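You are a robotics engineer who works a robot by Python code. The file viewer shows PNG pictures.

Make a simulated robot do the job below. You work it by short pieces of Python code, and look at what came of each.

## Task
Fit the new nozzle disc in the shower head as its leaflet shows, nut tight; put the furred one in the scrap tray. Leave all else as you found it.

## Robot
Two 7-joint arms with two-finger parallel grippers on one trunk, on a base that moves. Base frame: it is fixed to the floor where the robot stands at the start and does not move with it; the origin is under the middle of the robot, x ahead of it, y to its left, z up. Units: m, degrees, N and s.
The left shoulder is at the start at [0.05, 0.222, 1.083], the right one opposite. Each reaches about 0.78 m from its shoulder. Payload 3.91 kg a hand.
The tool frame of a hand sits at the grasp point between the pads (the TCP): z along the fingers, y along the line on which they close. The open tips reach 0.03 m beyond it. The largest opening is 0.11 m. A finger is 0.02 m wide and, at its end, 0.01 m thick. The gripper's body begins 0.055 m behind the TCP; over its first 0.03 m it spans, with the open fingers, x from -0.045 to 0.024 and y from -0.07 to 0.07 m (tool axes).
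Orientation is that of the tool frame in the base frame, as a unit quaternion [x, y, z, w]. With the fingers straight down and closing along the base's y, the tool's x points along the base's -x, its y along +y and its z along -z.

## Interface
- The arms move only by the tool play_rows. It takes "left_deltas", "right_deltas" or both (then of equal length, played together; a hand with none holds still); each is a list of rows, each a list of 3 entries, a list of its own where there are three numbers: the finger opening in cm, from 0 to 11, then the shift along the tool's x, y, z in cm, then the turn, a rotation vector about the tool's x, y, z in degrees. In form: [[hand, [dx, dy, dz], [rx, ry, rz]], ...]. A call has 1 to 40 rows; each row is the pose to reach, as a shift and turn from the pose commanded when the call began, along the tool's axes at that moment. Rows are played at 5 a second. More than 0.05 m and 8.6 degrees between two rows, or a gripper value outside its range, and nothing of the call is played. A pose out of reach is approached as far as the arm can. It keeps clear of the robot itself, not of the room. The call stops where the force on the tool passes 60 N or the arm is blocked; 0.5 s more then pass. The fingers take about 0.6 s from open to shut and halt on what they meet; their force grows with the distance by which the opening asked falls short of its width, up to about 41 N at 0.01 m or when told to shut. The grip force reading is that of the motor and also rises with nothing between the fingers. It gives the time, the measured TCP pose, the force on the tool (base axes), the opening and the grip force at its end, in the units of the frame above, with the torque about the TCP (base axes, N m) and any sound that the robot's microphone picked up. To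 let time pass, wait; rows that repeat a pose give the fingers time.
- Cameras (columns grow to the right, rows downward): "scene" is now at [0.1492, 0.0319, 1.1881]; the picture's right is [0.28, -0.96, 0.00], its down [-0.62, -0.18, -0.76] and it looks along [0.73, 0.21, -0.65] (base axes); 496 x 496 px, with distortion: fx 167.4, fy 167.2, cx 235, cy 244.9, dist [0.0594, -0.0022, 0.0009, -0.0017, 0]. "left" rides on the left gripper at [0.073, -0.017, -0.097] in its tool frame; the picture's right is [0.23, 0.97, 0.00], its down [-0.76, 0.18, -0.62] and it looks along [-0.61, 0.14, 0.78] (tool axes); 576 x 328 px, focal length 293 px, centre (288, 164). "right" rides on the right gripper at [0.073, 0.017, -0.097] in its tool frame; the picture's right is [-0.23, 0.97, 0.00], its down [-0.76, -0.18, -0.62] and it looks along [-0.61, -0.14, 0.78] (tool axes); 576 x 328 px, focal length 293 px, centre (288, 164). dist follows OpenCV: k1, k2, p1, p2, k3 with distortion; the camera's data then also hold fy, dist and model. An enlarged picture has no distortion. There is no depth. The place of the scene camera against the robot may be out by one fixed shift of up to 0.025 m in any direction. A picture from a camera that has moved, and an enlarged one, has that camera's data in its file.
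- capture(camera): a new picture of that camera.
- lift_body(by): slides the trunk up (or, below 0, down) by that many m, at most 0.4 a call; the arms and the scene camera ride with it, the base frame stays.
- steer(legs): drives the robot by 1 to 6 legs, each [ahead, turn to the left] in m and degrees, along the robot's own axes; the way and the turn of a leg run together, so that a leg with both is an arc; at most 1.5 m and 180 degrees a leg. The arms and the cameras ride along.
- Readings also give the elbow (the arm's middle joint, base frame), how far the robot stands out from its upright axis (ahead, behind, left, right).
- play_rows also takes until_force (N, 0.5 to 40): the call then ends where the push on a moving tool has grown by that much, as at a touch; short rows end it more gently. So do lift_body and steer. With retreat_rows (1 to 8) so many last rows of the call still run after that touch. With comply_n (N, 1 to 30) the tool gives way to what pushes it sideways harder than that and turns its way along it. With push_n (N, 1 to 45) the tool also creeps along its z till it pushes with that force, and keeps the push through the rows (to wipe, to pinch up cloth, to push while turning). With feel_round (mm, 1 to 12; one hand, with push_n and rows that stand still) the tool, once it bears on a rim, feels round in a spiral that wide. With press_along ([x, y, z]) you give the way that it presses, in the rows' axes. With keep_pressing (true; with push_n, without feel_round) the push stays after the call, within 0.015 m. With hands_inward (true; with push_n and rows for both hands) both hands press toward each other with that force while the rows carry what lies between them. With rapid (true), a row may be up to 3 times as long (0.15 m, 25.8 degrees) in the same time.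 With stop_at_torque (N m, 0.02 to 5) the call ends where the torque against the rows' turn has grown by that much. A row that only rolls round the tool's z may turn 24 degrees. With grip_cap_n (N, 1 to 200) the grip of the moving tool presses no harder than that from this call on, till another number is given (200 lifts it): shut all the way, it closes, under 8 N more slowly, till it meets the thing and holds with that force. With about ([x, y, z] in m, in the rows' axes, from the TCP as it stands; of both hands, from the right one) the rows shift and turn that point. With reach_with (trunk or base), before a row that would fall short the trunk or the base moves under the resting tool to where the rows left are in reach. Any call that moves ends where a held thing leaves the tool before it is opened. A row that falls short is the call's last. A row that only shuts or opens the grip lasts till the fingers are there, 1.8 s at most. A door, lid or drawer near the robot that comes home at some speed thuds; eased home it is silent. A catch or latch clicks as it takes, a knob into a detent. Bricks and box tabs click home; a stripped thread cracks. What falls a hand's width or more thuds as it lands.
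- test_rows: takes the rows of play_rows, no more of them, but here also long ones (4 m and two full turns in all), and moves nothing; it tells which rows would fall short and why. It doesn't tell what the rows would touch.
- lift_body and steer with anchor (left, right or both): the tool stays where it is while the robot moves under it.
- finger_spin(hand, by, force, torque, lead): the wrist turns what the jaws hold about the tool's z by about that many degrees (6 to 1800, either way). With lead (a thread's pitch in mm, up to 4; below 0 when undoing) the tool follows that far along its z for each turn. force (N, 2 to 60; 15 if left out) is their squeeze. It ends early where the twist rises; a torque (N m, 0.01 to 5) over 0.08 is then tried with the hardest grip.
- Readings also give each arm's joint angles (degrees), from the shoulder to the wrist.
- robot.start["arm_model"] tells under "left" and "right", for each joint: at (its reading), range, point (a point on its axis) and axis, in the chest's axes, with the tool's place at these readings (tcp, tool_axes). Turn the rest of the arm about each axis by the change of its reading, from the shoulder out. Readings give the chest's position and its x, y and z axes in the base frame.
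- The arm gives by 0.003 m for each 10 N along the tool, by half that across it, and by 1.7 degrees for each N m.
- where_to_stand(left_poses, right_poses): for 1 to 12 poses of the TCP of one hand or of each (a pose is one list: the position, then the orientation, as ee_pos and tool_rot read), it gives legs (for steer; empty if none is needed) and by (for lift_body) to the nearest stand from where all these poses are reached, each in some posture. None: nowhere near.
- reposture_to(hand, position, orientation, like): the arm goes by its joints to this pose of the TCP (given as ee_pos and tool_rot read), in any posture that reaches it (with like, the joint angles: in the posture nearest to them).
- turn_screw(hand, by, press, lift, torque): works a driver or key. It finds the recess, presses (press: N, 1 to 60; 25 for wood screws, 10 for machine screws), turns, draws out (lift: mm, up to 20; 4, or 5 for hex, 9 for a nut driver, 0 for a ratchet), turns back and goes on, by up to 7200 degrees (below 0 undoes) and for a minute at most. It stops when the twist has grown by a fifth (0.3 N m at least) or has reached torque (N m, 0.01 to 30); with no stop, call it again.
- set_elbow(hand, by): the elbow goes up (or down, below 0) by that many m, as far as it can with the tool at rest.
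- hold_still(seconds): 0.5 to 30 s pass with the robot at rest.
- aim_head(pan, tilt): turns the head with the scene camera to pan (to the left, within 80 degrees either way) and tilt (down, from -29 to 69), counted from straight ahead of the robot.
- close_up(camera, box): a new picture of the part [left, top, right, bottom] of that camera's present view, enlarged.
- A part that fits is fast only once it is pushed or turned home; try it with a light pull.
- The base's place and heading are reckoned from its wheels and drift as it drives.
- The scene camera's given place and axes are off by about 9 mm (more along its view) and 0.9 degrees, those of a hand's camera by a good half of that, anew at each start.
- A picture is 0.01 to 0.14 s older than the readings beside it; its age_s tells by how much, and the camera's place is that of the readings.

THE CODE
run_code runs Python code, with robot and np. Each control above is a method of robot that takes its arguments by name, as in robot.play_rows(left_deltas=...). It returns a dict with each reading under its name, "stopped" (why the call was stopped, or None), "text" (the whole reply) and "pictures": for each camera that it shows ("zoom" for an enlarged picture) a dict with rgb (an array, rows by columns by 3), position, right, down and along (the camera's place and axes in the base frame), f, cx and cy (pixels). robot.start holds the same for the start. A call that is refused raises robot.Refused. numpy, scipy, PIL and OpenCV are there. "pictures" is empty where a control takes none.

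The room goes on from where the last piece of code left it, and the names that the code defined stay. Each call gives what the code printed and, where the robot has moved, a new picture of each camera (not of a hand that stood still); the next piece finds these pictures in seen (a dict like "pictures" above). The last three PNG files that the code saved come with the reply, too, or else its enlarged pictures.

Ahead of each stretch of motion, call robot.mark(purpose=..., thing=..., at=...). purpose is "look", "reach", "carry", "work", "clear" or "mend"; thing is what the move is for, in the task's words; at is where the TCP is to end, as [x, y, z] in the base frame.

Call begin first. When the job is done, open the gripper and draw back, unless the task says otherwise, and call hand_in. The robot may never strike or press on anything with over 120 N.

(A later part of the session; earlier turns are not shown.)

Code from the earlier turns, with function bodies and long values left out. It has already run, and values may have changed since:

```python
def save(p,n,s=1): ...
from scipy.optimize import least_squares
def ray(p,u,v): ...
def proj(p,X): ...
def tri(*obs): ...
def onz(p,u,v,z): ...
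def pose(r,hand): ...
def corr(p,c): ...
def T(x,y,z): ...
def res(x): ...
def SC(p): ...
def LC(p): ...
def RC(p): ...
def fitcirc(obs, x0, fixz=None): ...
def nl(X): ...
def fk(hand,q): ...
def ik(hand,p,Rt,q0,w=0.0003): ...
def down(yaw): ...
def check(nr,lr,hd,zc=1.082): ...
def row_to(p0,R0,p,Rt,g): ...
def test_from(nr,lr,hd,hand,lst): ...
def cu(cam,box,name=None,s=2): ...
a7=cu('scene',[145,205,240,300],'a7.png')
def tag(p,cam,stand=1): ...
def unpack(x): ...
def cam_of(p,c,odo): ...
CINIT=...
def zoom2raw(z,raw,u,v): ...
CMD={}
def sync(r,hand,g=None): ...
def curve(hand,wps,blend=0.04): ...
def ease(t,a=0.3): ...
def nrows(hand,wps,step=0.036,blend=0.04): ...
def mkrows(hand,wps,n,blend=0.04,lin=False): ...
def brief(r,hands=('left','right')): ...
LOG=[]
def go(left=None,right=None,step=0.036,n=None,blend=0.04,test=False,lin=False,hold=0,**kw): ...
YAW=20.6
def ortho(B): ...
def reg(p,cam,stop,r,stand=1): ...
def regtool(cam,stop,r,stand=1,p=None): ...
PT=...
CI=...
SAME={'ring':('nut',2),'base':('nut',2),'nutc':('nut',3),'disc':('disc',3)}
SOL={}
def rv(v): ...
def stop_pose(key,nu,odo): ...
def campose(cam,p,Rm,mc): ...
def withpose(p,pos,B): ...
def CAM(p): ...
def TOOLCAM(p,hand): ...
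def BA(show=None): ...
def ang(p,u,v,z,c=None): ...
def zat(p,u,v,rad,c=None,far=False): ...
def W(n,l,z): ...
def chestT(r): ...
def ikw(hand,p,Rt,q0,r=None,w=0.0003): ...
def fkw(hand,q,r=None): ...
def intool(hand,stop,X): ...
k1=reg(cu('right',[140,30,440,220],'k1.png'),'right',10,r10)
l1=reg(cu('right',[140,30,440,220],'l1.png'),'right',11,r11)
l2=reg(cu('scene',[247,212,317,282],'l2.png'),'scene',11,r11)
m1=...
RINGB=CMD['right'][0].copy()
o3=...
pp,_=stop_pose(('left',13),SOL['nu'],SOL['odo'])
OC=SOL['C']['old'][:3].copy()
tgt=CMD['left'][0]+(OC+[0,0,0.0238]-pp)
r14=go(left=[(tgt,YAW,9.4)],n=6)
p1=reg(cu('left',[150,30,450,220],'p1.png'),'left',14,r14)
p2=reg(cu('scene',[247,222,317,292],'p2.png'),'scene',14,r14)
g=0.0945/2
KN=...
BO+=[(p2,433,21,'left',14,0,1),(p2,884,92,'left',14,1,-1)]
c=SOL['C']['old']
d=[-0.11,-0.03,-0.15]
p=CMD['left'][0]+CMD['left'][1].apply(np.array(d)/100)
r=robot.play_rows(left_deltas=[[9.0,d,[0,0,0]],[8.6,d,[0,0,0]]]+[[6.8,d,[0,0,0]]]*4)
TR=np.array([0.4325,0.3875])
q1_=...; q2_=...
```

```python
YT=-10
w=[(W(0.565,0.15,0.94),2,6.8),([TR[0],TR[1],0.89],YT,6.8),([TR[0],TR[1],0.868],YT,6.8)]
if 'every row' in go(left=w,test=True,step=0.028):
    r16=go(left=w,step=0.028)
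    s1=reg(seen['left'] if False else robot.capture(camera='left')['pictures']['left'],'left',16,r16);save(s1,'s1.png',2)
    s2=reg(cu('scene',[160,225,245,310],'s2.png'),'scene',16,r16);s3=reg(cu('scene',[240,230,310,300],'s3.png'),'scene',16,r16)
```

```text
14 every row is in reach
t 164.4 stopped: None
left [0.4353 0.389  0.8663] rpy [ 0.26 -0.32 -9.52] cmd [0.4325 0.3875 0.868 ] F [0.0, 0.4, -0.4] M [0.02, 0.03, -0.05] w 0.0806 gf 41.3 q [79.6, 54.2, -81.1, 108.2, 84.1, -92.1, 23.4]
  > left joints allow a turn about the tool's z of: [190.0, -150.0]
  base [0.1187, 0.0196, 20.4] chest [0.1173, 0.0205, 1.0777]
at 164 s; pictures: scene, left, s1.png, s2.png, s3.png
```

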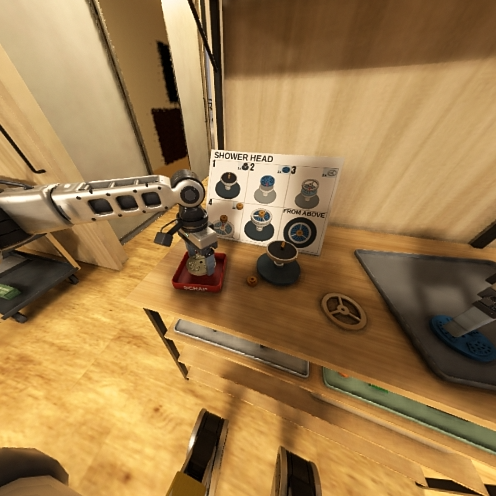

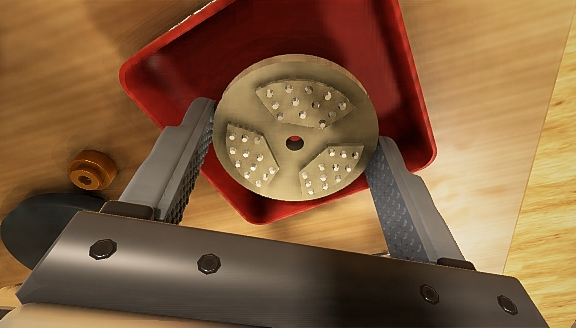

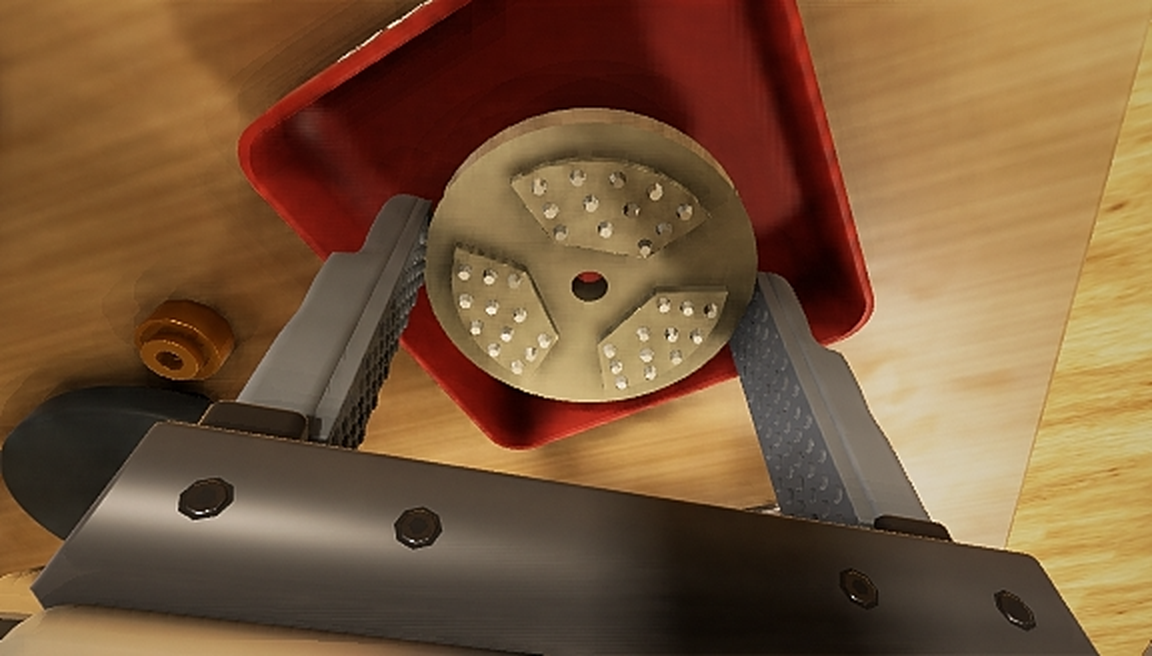

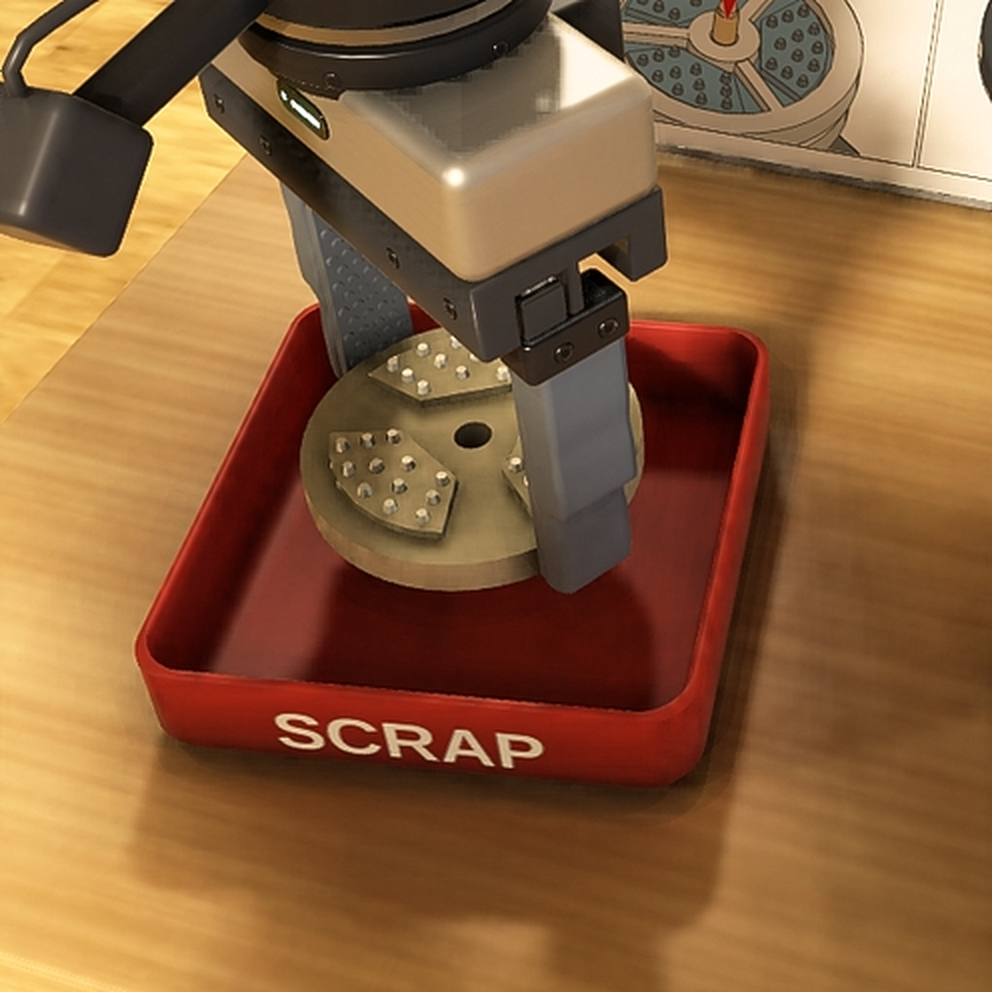

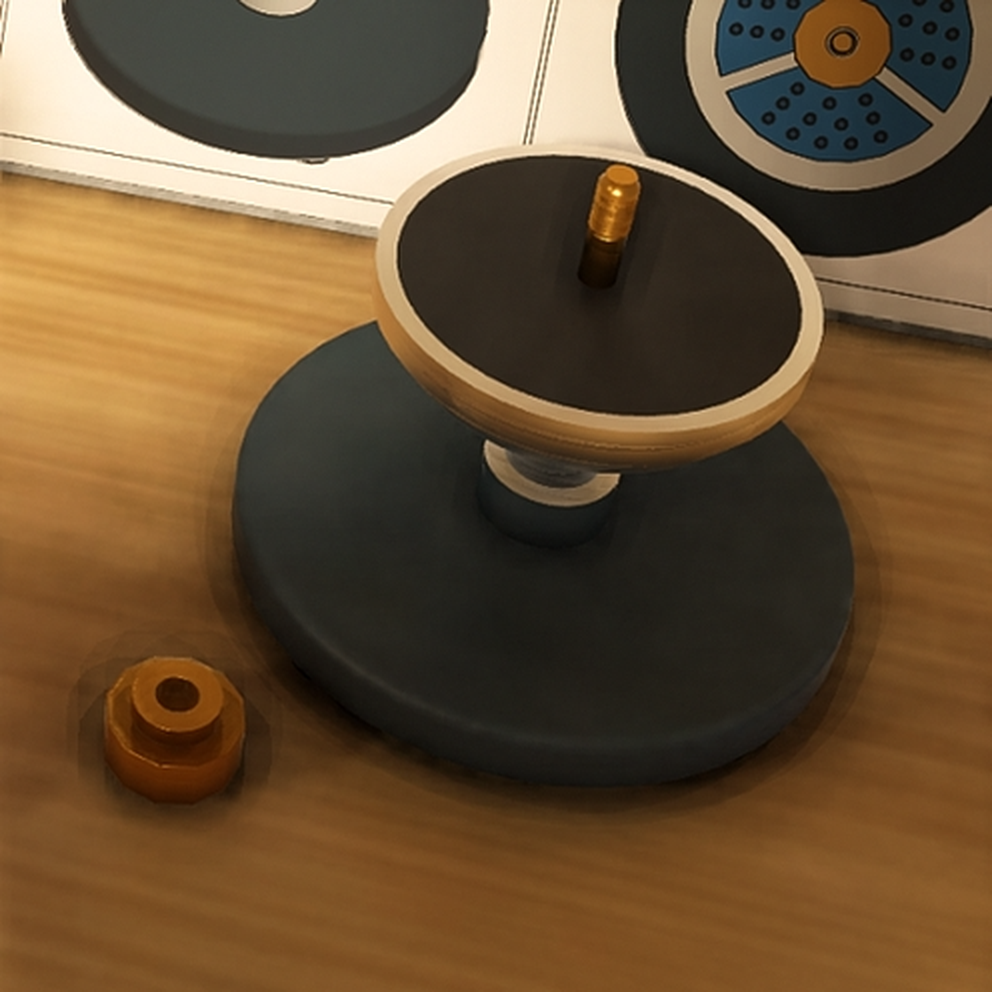

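```python
cs=[onz(CAM(s1),u/2,v/2,0.827) for u,v in[(240,150),(872,315),(515,448)]];ctr=(cs[0]+cs[1])/2;print(cs,ctr)
pp,_=stop_pose(('left',16),SOL['nu'],SOL['odo']);dxy=ctr[:2]-pp[:2];print(dxy)
assert np.linalg.norm(dxy)<0.008
x,y=CMD['left'][0][:2]+dxy
r17=go(left=[([x,y,0.855],YT,6.8),([x,y,0.826],YT,6.8)],n=12,lin=True,until_force=3,blend=0.004)
if r17['stopped'] and 'force' in r17['stopped']:
    pz=CMD['left'][0].copy()
    robot.mark(purpose='clear',thing='furred disc',at=list(map(float,pz+[0,0,0.06])))
    r18=robot.play_rows(left_deltas=[[8.8,[0,0,-0.03],[0,0,0]],[9.2,[0,0,-0.05],[0,0,0]],[9.2,[0,0,-0.1],[0,0,0]]]+[[9.2,[0,0,-z],[0,0,0]] for z in(0.8,2.4,4.2,5.5,6.0)])
    sync(r18,'left',9.2);LOG.append(r18);brief(r18,['left'])
    t1=cu('scene',[160,225,245,310],'t1.png')
```

```text
[array([0.413 , 0.3023, 0.827 ]), array([0.451 , 0.4739, 0.827 ]), array([0.519 , 0.3693, 0.827 ])] [0.432  0.3881 0.827 ]
[-0.0027 -0.001 ]
t 167.0 stopped: stopped in row 10 (left hand): the force on the tool changed by as much as was asked; the commanded pose now lies on the row's line, as far along as the tool got
left [0.4316 0.3879 0.8357] rpy [ 0.26 -0.32 -9.4 ] cmd [0.4316 0.3879 0.8357] F [-0.1, 0.0, 1.4] M [-0.02, -0.02, -0.02] w 0.0806 gf 41.0 q [76.0, 54.2, -82.5, 107.8, 80.8, -88.6, 23.3]
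  > left joints allow a turn about the tool's z of: [190.0, -150.0]
  > stopped in row 10 (left hand): the force on the tool changed by as much as was asked; the commanded pose now lies on the row's line, as far along as the tool got
  base [0.1187, 0.0196, 20.4] chest [0.1173, 0.0204, 1.0776]
t 169.3 stopped: None
left [0.4296 0.3867 0.8951] rpy [ 0.14 -0.33 -9.4 ] cmd [0.4296 0.3867 0.8951] F [-0.4, 0.0, 0.4] M [-0.01, 0.01, 0.04] w 0.0916 gf 0.0 q [81.6, 54.3, -78.1, 109.3, 86.7, -96.1, 24.3]
  > left joints allow a turn about the tool's z of: [190.0, -140.0]
  base [0.1187, 0.0196, 20.4] chest [0.1173, 0.0205, 1.0777]
at 169 s; pictures: scene, left, t1.png
```

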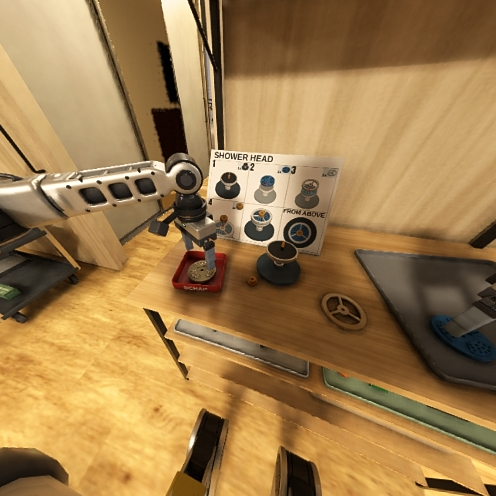

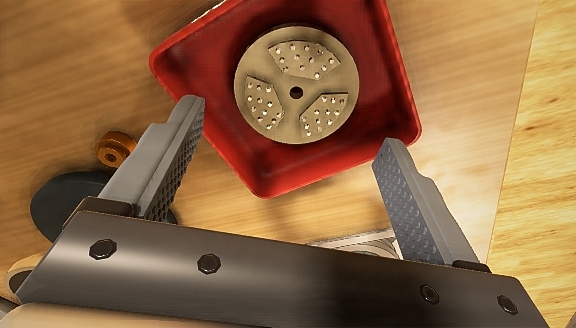

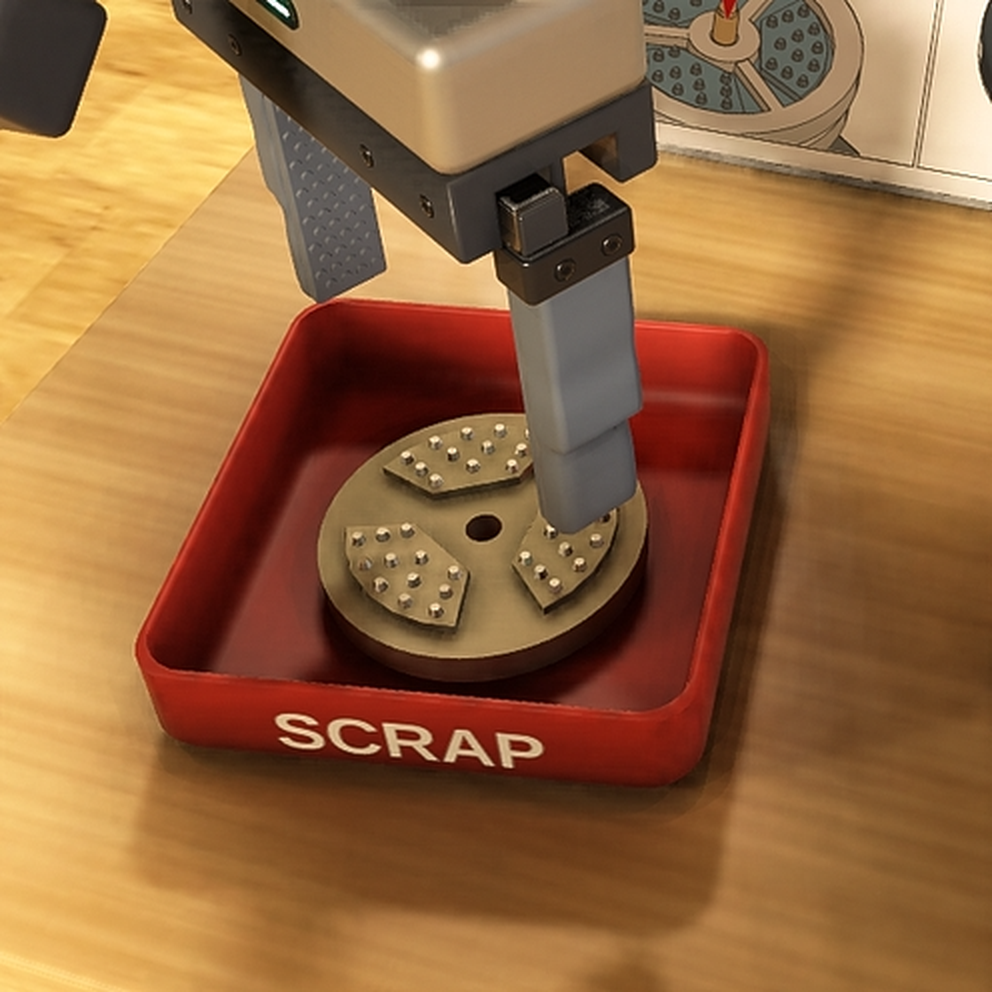

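```python
pp,_=stop_pose(('right',13),SOL['nu'],SOL['odo']);DC=SOL['C']['disc'][:3].copy();YD=42.0
tgt=CMD['right'][0]+(DC+[0,0,0.0245]-pp);print(tgt)
robot.mark(purpose='reach',thing='new nozzle disc',at=list(map(float,tgt)))
r19=go(right=[(tgt,YD,9.4)],n=6,until_force=6)
u1=reg(cu('right',[140,30,440,220],'u1.png'),'right',19,r19);u2=reg(cu('scene',[410,290,496,380],'u2.png'),'scene',19,r19)
```

```text
[ 0.6445 -0.1541  0.8367]
t 171.4 stopped: None
right [ 0.6433 -0.1538  0.8385] rpy [ 0.3   0.13 41.73] cmd [ 0.6445 -0.1541  0.8367] F [0.4, 0.4, 0.1] M [0.01, 0.0, -0.02] w 0.0943 gf 0.0 q [78.8, 67.1, -85.2, 100.1, -94.9, 85.4, -168.3]
  > right joints allow a turn about the tool's z of: [340.0, 0.0]
  base [0.1187, 0.0196, 20.4] chest [0.1173, 0.0204, 1.0777]
at 171 s; pictures: scene, right, u1.png, u2.png
```

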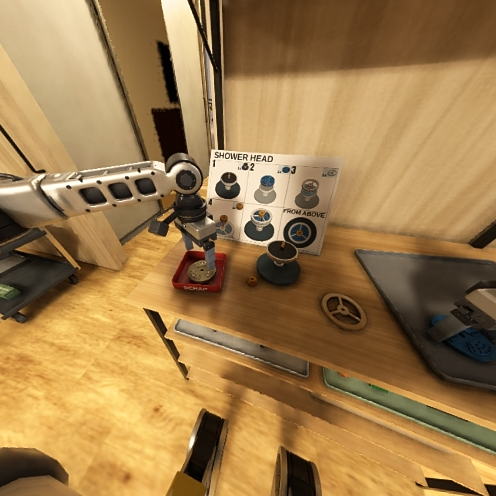

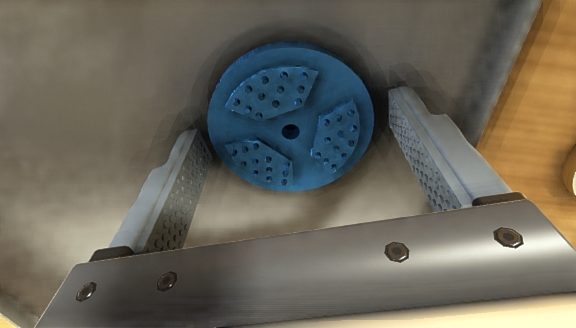

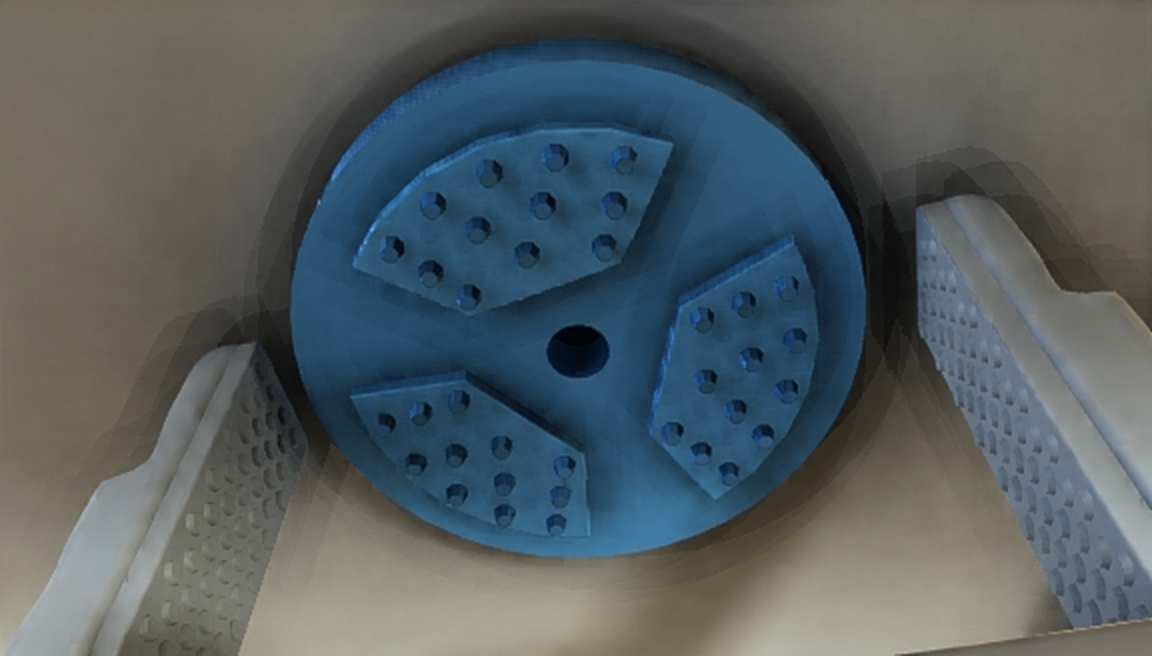

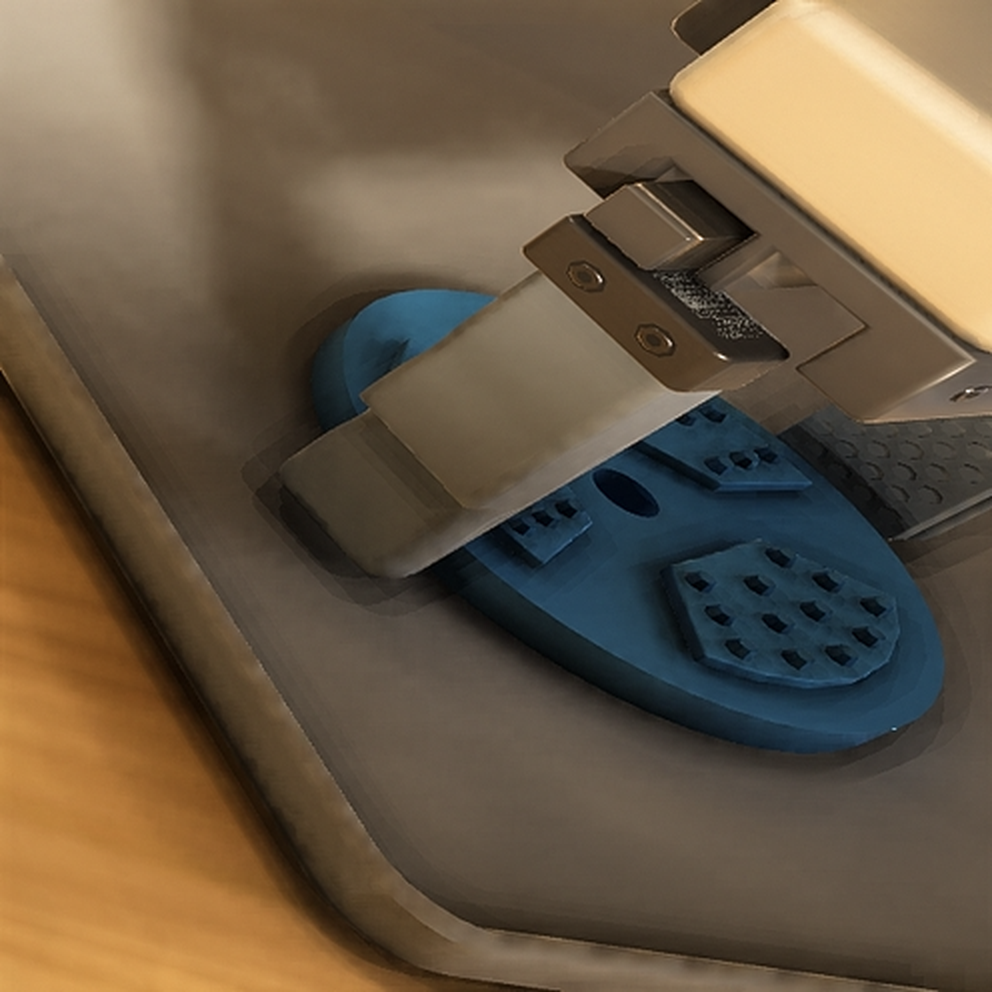

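```python
def circ_tool(p,hand,pts,rad,z0=0.024):
    q=TOOLCAM(p,hand)
    def f(x):return [np.hypot(*(onz(q,u/2,v/2,x[2])[:2]-x[:2]))-rad for u,v in pts]
    s=least_squares(f,[0,0,z0]);return s.x,np.round(s.fun*1000,1)
nd=[(291,320),(325,205),(440,92),(575,59),(720,95),(830,190),(866,305),(830,420),(720,522),(580,557),(440,523),(330,425)]
x,e=circ_tool(u1,'right',nd,0.041);print(x,e,'hole',onz(TOOLCAM(u1,'right'),578/2,351/2,x[2]))
print('old in left, same method',circ_tool(p1,'left',CI['old'][2][1],0.041))
x2,e=circ_tool(o3,'right',CI['disc'][2][1],0.041,0.06);print(x2,e)
rk=[(266,320),(312,175),(440,66),(590,33),(755,72),(875,185),(908,310),(868,445),(745,553),(590,587),(425,551),(305,452)]
x3,e=circ_tool(k1,'right',rk,0.045);print('ring in hand',x3,e,'hole',onz(TOOLCAM(m1,'right'),587/2,365/2,x3[2]))
```

```text
[-0.0005 -0.0013  0.0269] [ 0.4 -0.5  0.2  0.3 -0.2 -0.   0.2 -0.4 -0.   0.6 -0.2 -0.4] hole [-0.0005 -0.0015  0.0269]
old in left, same method (array([-0.0015, -0.    ,  0.0231]), array([ 0.5,  0.5,  0.3,  0.1, -0.4, -0.9, -0.1,  0.8,  0.5,  0.2, -1. ,
       -0.5]))
[-0.0015 -0.0014  0.0644] [ 0.  -0.1  0.2  0.2 -0.1 -0.5 -0.1  0.6 -0.  -0.2 -0.1  0.1]
ring in hand [-0.0004 -0.0002  0.0225] [-0.1 -0.4  0.1  0.2  0.2 -0.1 -0.3 -0.   0.3 -0.2 -0.1  0.4] hole [-0.0004 -0.0002  0.0225]
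at 171 s; pictures: none, as the robot has not moved
```

```python
d=[-0.02,-0.12,0.33]
p=CMD['right'][0]+CMD['right'][1].apply(np.array(d)/100)
r=robot.play_rows(right_deltas=[[9.0,d,[0,0,0]],[8.6,d,[0,0,0]]]+[[6.8,d,[0,0,0]]]*4);CMD['right']=[p,CMD['right'][1],6.8];LOG.append(r);brief(r,['right'])
r20=r;v1=reg(cu('right',[140,30,440,220],'v1.png'),'right',20,r20)
```

```text
t 173.1 stopped: None
right [ 0.6443 -0.1561  0.8352] rpy [ 0.3   0.13 41.73] cmd [ 0.6454 -0.1548  0.8334] F [0.8, 0.5, 0.3] M [0.01, -0.02, -0.01] w 0.0796 gf 41.4 q [78.5, 67.3, -85.3, 99.9, -95.1, 85.0, -168.6]
  > right joints allow a turn about the tool's z of: [340.0, 0.0]
  base [0.1187, 0.0196, 20.4] chest [0.1173, 0.0204, 1.0777]
at 173 s; pictures: scene, right, v1.png
```

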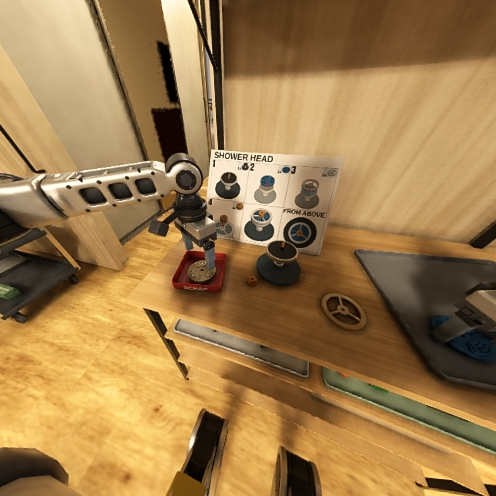

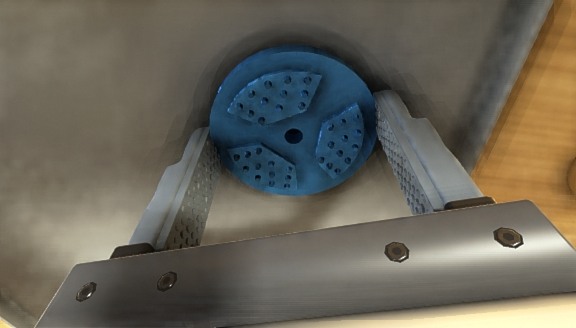

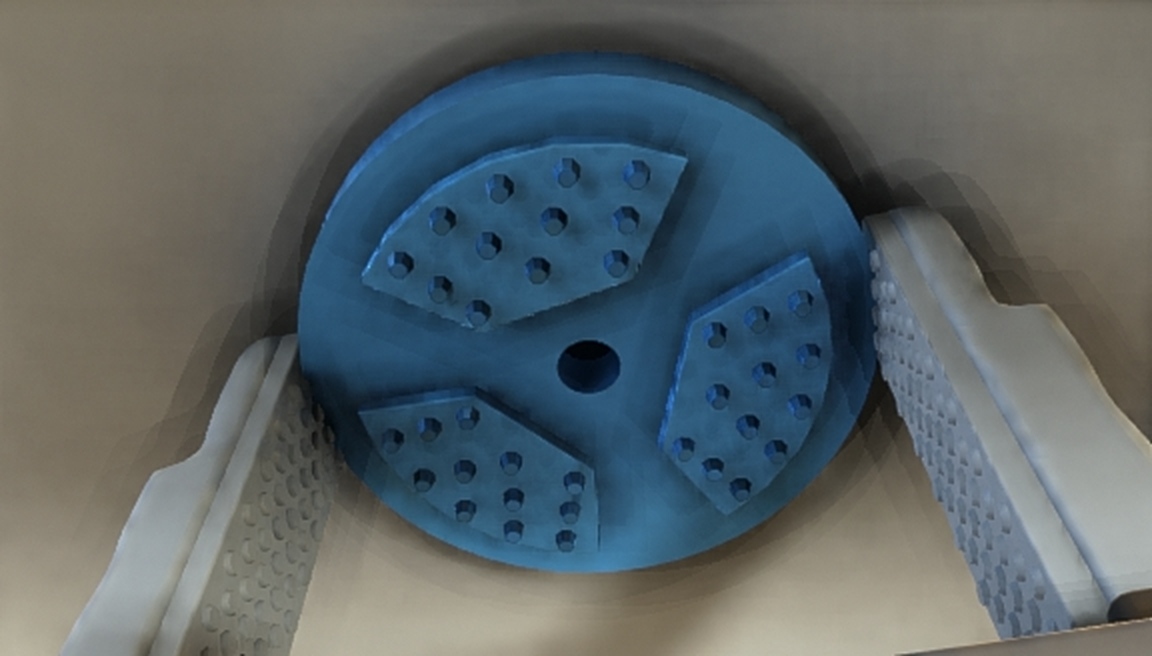

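```python
nd=[(298,330),(332,215),(450,105),(590,74),(730,108),(840,205),(877,320),(838,440),(730,537),(590,573),(450,540),(338,442)]
for rad in (0.0405,0.041):
    x,e=circ_tool(v1,'right',nd,rad);print(rad,x,e,'hole',onz(TOOLCAM(v1,'right'),588.5/2,366/2,x[2]))
DH,_=circ_tool(v1,'right',nd,0.0405)
def angtool(p,hand,u,v,c,z):
    X=onz(TOOLCAM(p,hand),u/2,v/2,z)-c;d=down(0).apply([X[0],X[1],0]);return np.degrees(np.arctan2(d[1],d[0]))
an=np.array([angtool(v1,'right',u,v,DH,DH[2]-0.003) for u,v in[(362,277),(359,412),(687,157),(808,259),(729,513),(599,550)]]);print(an)
gap=np.degrees(np.angle(np.mean(np.exp(3j*np.radians(an))))/3);print('gap dir at yaw 0',gap)
an2=np.array([angtool(m1,'right',u,v,x3,x3[2]) for u,v in[(335,312),(783,192),(646,541)]]);sp=np.degrees(np.angle(np.mean(np.exp(3j*np.radians(an2))))/3);print('spokes at yaw 0',an2,sp)
YP=YAW+sp-gap;print('place yaw',YP)
tp=np.array([0.5854,0.2189,0.9475])
w=[(p+[0,0,0.05],YD,6.8),(W(0.585,-0.19,0.945),28,6.8),(W(0.62,-0.06,0.952),YP,6.8),(tp,YP,6.8)]
if 'every row' in go(right=w,test=True,step=0.03) and 5<YP<30:
    robot.mark(purpose='carry',thing='new nozzle disc',at=[0.5854,0.2189,0.912])
    r21=go(right=w,step=0.03)
    w1=reg(cu('right',[140,30,440,220],'w1.png'),'right',21,r21);w2=reg(cu('scene',[247,212,317,282],'w2.png'),'scene',21,r21)
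```

```text
0.0405 [-0.0007 -0.0002  0.0226] [ 0.2 -0.2  0.3  0.3 -0.1 -0.3  0.  -0.4  0.1  0.8 -0.2 -0.6] hole [-0.0006  0.      0.0226]
0.041 [-0.0016 -0.0004  0.0241] [ 0.2 -0.2  0.3  0.3 -0.1 -0.3  0.  -0.4  0.1  0.8 -0.2 -0.6] hole [-0.0016 -0.0002  0.0241]
[-130.8961  -92.6401  147.2757  110.4737   28.7955   -8.9561]
gap dir at yaw 0 9.012236814765458
spokes at yaw 0 [-116.825   123.9414    3.6962] 3.604201381615417
place yaw 15.191964566849961
21 every row is in reach
t 177.6 stopped: None
right [0.5849 0.2183 0.9489] rpy [ 0.01  0.11 14.82] cmd [0.5854 0.2189 0.9475] F [-0.1, 0.7, -0.1] M [-0.04, -0.03, -0.05] w 0.0796 gf 41.4 q [93.4, 2.6, -82.6, 61.9, -90.5, 98.3, -114.9]
  > right joints allow a turn about the tool's z of: [280.0, -50.0]
  base [0.1187, 0.0196, 20.4] chest [0.1172, 0.0205, 1.0775]
at 178 s; pictures: scene, right, w1.png, w2.png
```

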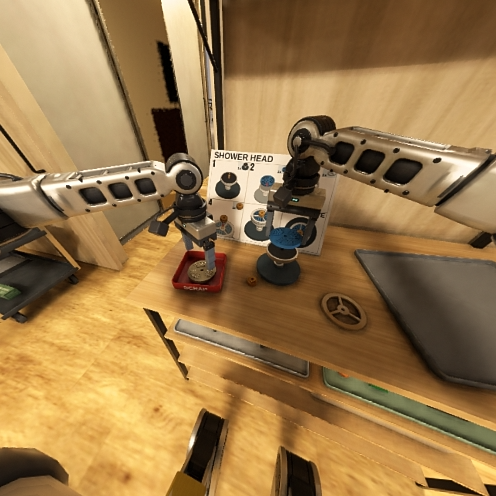

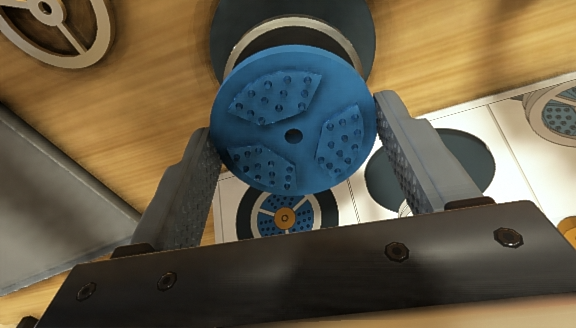

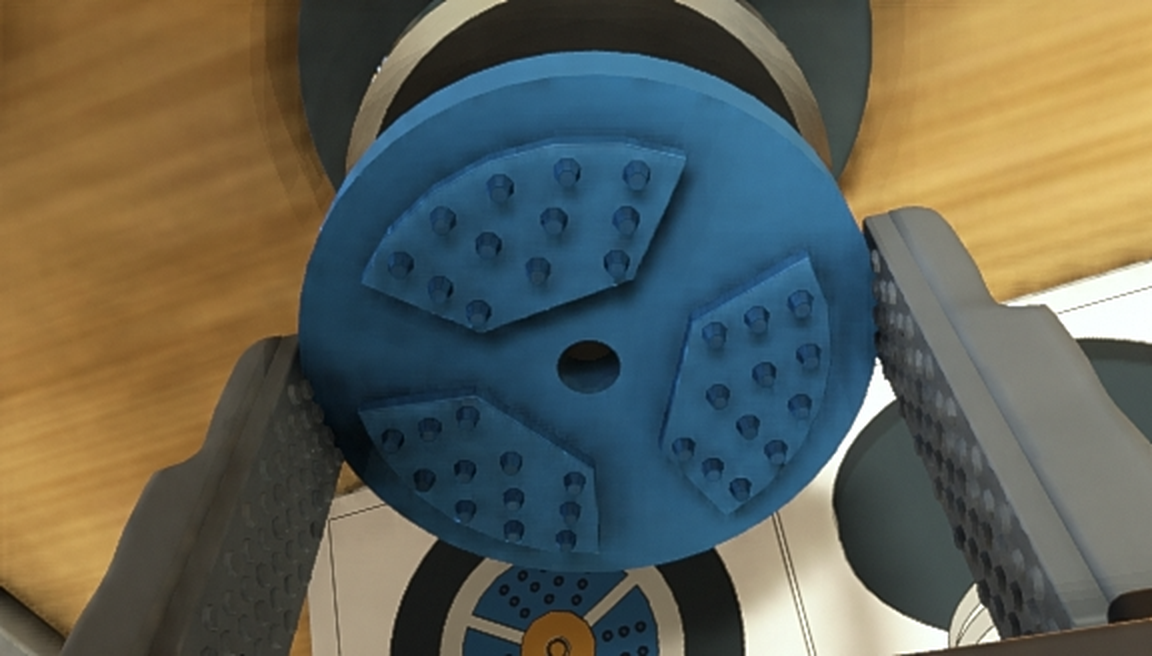

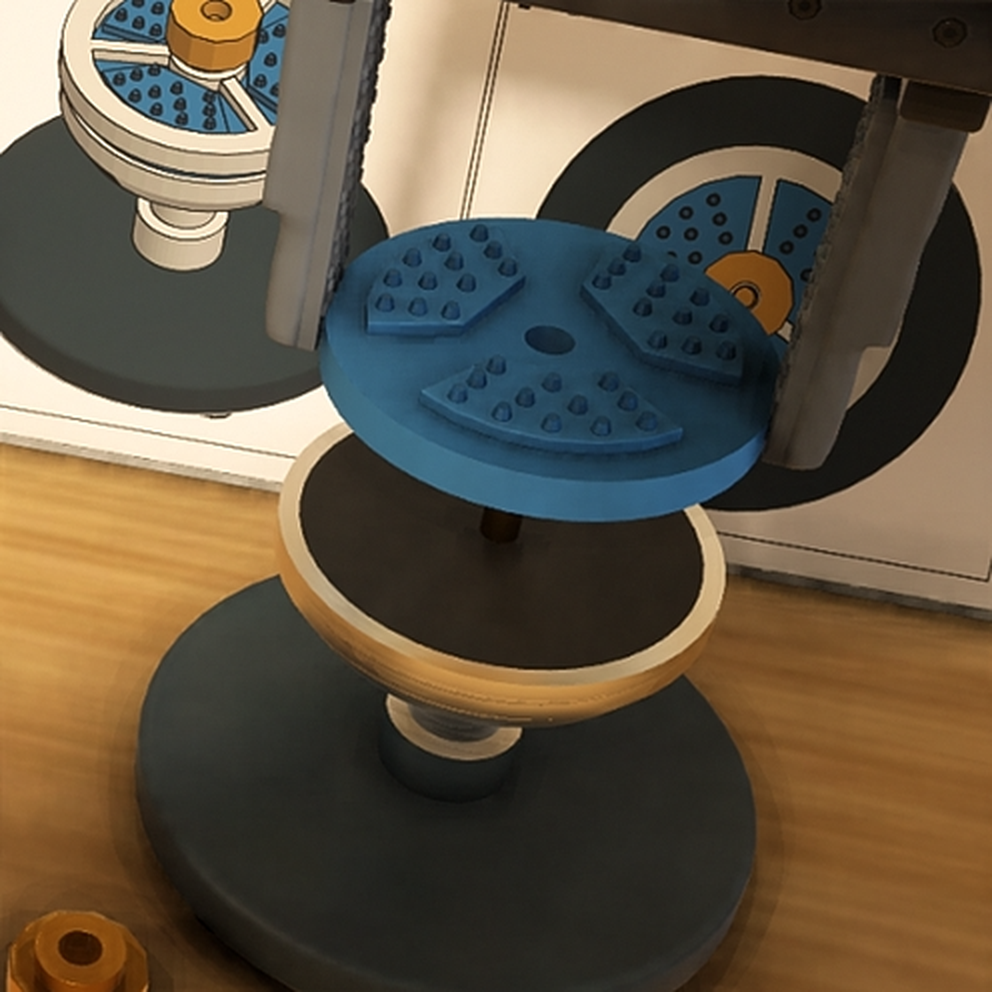

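```python
g=0.0796/2
KN+=[(w2,318,350,'right',21,1,g),(w2,765,461,'right',21,1,-g),(w1,863,218,'right',21,1,g)]
BO+=[(w2,949,32,'right',21,1,-1)]
PT['stud']+=[(s3,621,174)];PT['lfA']+=[(s3,843,42),(w2,746,294),(w1,558,648),(q2_,746,292),(q1_,252,593),(l1,510,645)]
PT['lfBR']+=[(w1,330,520),(w2,989,579),(l2,979,603)]
PT['hole']=[(w1,588.5,366),(w2,549,340)];PT['oldhole']=[(q1_,558,390),(q2_,547,332)];PT['ringhole']=[(l1,587,365),(l2,541,370)]
BO+=[(l2,807,45,'right',11,0,-1),(l2,950,66,'right',11,1,-1),(q2_,963,12,'left',15,1,-1)]
CI['gask']=[(s3,[(398,255),(440,180),(560,154),(700,190),(802,305),(760,390),(660,415),(520,385),(430,320)]),
 (w2,[(300,505),(330,450),(703,570),(660,645),(560,669),(420,638),(330,568)]),(w1,[(380,130),(420,58),(500,3),(690,8),(760,55),(795,125)]),
 (q2_,[(300,500),(703,565),(660,641),(560,665),(420,634),(330,563)]),(q1_,[(350,160),(400,75),(470,26),(555,8),(650,27),(720,75),(768,150)])]
CINIT['gask']=[0.5855,0.2187,0.88,0.039];SAME['gask']=('stud',2)
BA(show=['stud','hole','oldhole','ringhole'])
print('hole in tool',intool('right',21,SOL['P']['hole']),'stud',intool('right',21,SOL['P']['stud']),'tool',stop_pose(('right',21),SOL['nu'],SOL['odo'])[0])
```

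```text
cost 145.5 876 377 {'left': array([-0.0031, -0.0041, -0.0065,  0.0038, -0.0042, -0.0083]), 'right': array([-0.0026, -0.0013, -0.0046, -0.0027,  0.0026, -0.007 ]), 'scene': array([-0.0153,  0.0048, -0.0129,  0.0096, -0.0079, -0.0169])} odo [-0.0025 -0.0006 -0.0028] fin [0.0096 0.0004 0.0008] bolt [ 0.0231  0.0251  0.0459 -0.0636]
stud [0.5854 0.2187 0.9052] nl [ 0.6249 -0.0034  0.9052] sd [0.0004 0.0003 0.0011]
hole [0.5865 0.2185 0.9257] nl [ 0.6258 -0.004   0.9257] sd [0.0009 0.0004 0.0014]
oldhole [0.587  0.2193 0.9256] nl [ 0.6266 -0.0034  0.9256] sd [0.0009 0.0005 0.0014]
ringhole [0.5845 0.2182 0.9276] nl [ 0.6239 -0.0035  0.9276] sd [0.0012 0.0005 0.0017]
circ ring [0.586  0.2187 0.8927 0.0449]
circ nutc [0.5862 0.2188 0.9094 0.0137]
circ base [0.5862 0.219  0.8128 0.0648]
circ disc [ 0.6435 -0.154   0.8133  0.0405]
circ ring2 [0.5854 0.2187 0.8933 0.0449]
circ old [0.5858 0.2192 0.8876 0.0411]
circ gask [0.5855 0.2185 0.8798 0.0387]
big ('kn', 342) [-0.1  2.6]
big ('kn', 281) [-0.2  2.7]
big ('lfBR', 892) [-3.5  1.1]
big cring [ 0.   3.1  0.6  0.3  0.   0.3  0.5  0.  -1. ]
big cdisc [-0.5  2.7  0.6 -0.8 -1.1  1.4  0.9 -1.3]
big cdisc [ 0.7 -0.4  1.2 -2.6 -1.   0.7  0.3 -0.6 -2.7]
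big ('nu', ('scene', 0)) [-3.5 -1.   0.  -0.2  0.2 -0.1]
hole in tool [-0.0011  0.0001  0.0233] stud [-0.0001  0.0006  0.0438] tool [0.5855 0.2182 0.949 ]
at 178 s; pictures: none, as the robot has not moved
```

```python
c0=CMD['right'][0]+[-0.0009,0.0003,0]
r22=go(right=[(c0-[0,0,0.005],YP,6.8),(c0-[0,0,0.042],YP,6.8)],n=14,lin=True,until_force=5,blend=0.002)
x1=reg(cu('right',[140,30,440,220],'x1.png'),'right',22,r22);x2=reg(cu('scene',[247,222,317,292],'x2.png'),'scene',22,r22)
```

```text
t 180.8 stopped: None
right [0.5858 0.2188 0.9113] rpy [ 0.14  0.21 14.71] cmd [0.5845 0.2192 0.9055] F [-0.9, -0.9, 4.6] M [0.09, 0.11, 0.0] w 0.0796 gf 41.0 q [89.7, 3.1, -84.5, 63.1, -92.5, 94.6, -114.3]
  > right joints allow a turn about the tool's z of: [290.0, -50.0]
  base [0.1187, 0.0196, 20.4] chest [0.117, 0.0203, 1.0776]
at 181 s; pictures: scene, right, x1.png, x2.png
```

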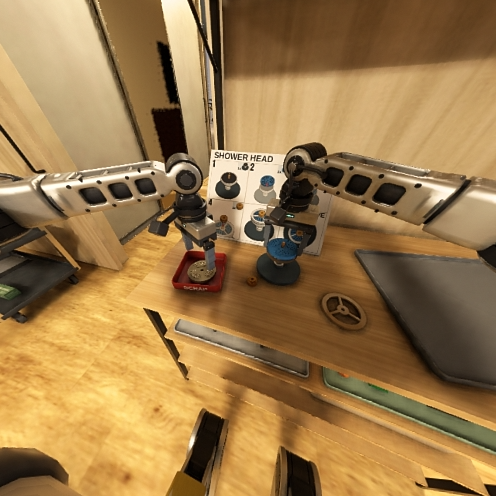

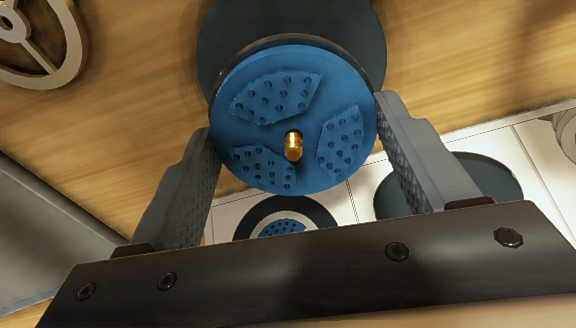

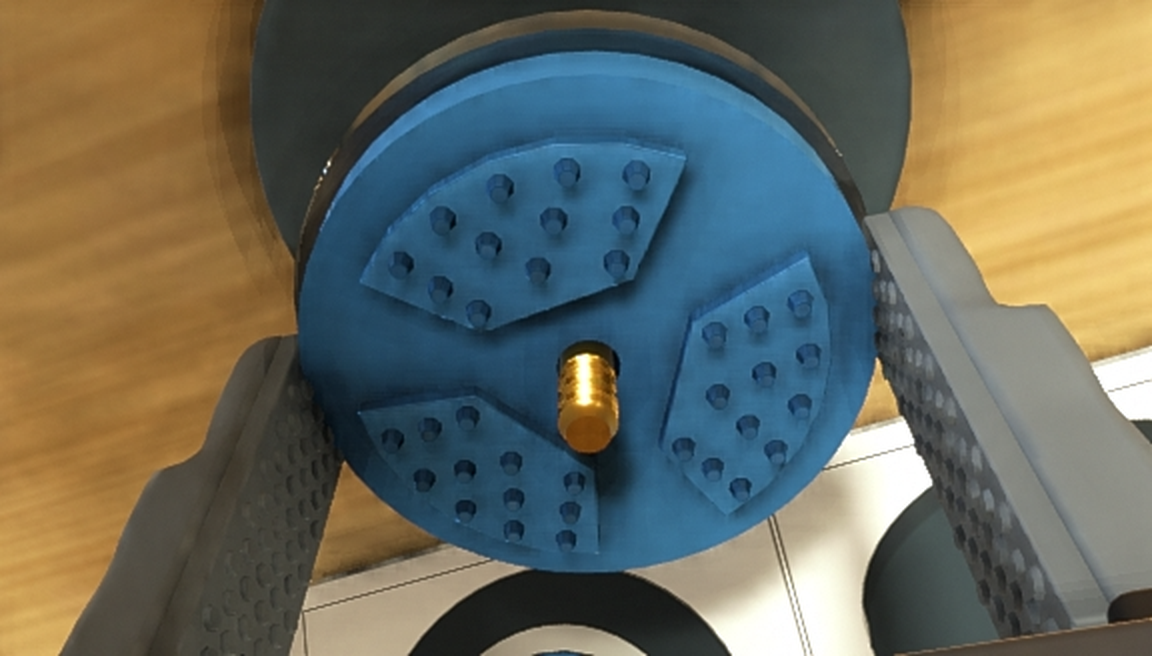

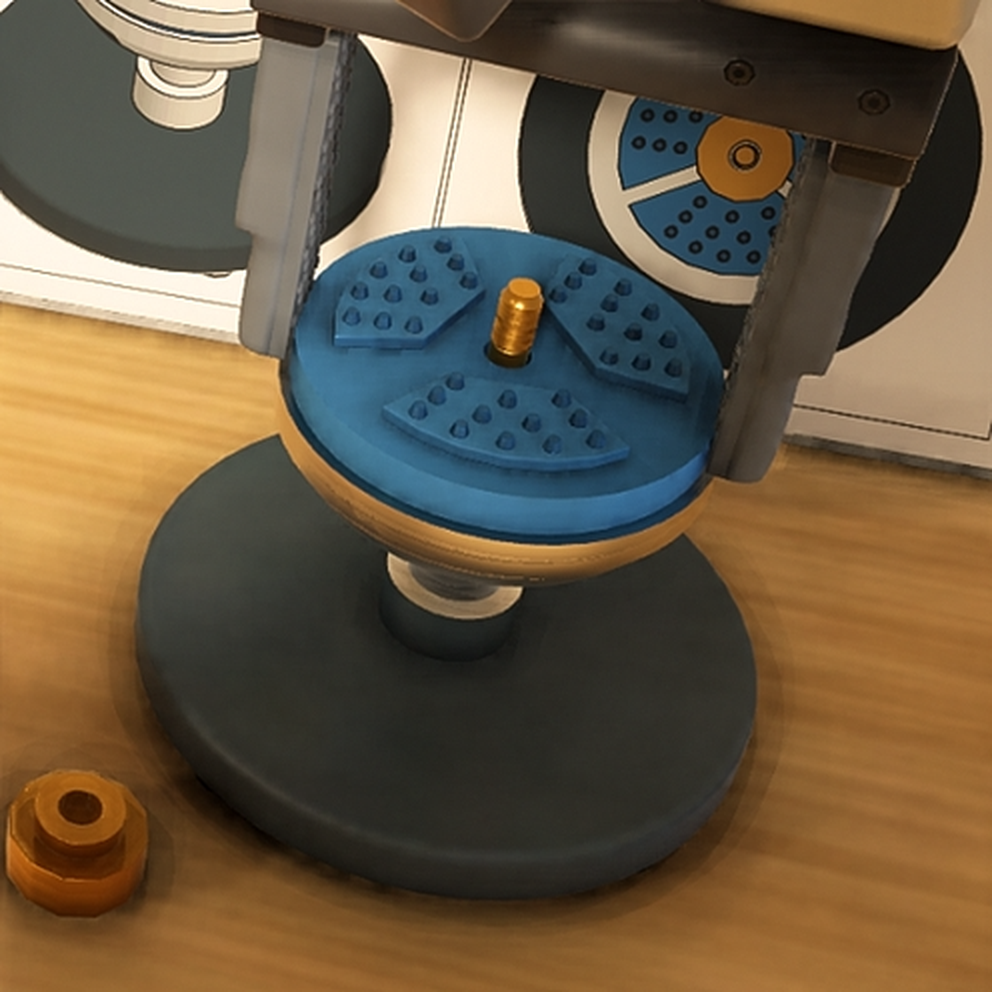

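```python
c0=CMD['right'][0].copy()
robot.mark(purpose='clear',thing='new nozzle disc',at=list(map(float,c0+[0,0,0.03])))
r=robot.play_rows(right_deltas=[[8.8,[0,0,-0.2],[0,0,0]],[9.6,[0,0,-0.4],[0,0,0]],[10.2,[0,0,-0.6],[0,0,0]],[10.2,[0,0,-1.6],[0,0,0]],[10.2,[0,0,-3.2],[0,0,0]]])
CMD['right']=[c0+[0,0,0.032],CMD['right'][1],10.2];LOG.append(r);brief(r,['right'])
y1=reg(cu('scene',[247,222,317,292],'y1.png'),'scene',23,r)
w=[(W(0.618,-0.02,0.955),YP,10.2),(W(0.55,-0.135,0.945),YAW,10.2),(RINGB+[0,0,0.05],YAW,10.2),(RINGB+[0,0,0.004],YAW,10.2)]
if 'every row' in go(right=w,test=True):
    robot.mark(purpose='reach',thing='spoked ring',at=list(map(float,RINGB)))
    r24=go(right=w)
    y2=reg(cu('right',[140,30,440,220],'y2.png'),'right',24,r24);y3=reg(cu('scene',[257,232,311,286],'y3.png'),'scene',24,r24)
```

```text
t 182.2 stopped: None
right [0.585  0.219  0.9396] rpy [ 0.27  0.31 14.71] cmd [0.5845 0.2192 0.9375] F [0.3, 0.3, -0.6] M [0.0, 0.02, 0.02] w 0.1018 gf 0.1 q [92.5, 2.7, -83.0, 62.1, -90.7, 97.2, -114.6]
  > right joints allow a turn about the tool's z of: [280.0, -50.0]
  base [0.1187, 0.0196, 20.4] chest [0.1173, 0.0204, 1.0775]
11 every row is in reach
t 184.9 stopped: None
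right [0.5586 0.0352 0.8359] rpy [ 0.29  0.3  20.51] cmd [0.5587 0.0357 0.833 ] F [0.7, -0.3, 0.3] M [0.03, 0.0, 0.0] w 0.1018 gf 0.0 q [79.8, 40.0, -87.5, 106.5, -98.3, 88.1, -113.4]
  > right joints allow a turn about the tool's z of: [290.0, -60.0]
  base [0.1187, 0.0196, 20.4] chest [0.115, 0.02, 1.0798]
at 185 s; pictures: scene, right, y1.png, y2.png, y3.png
```

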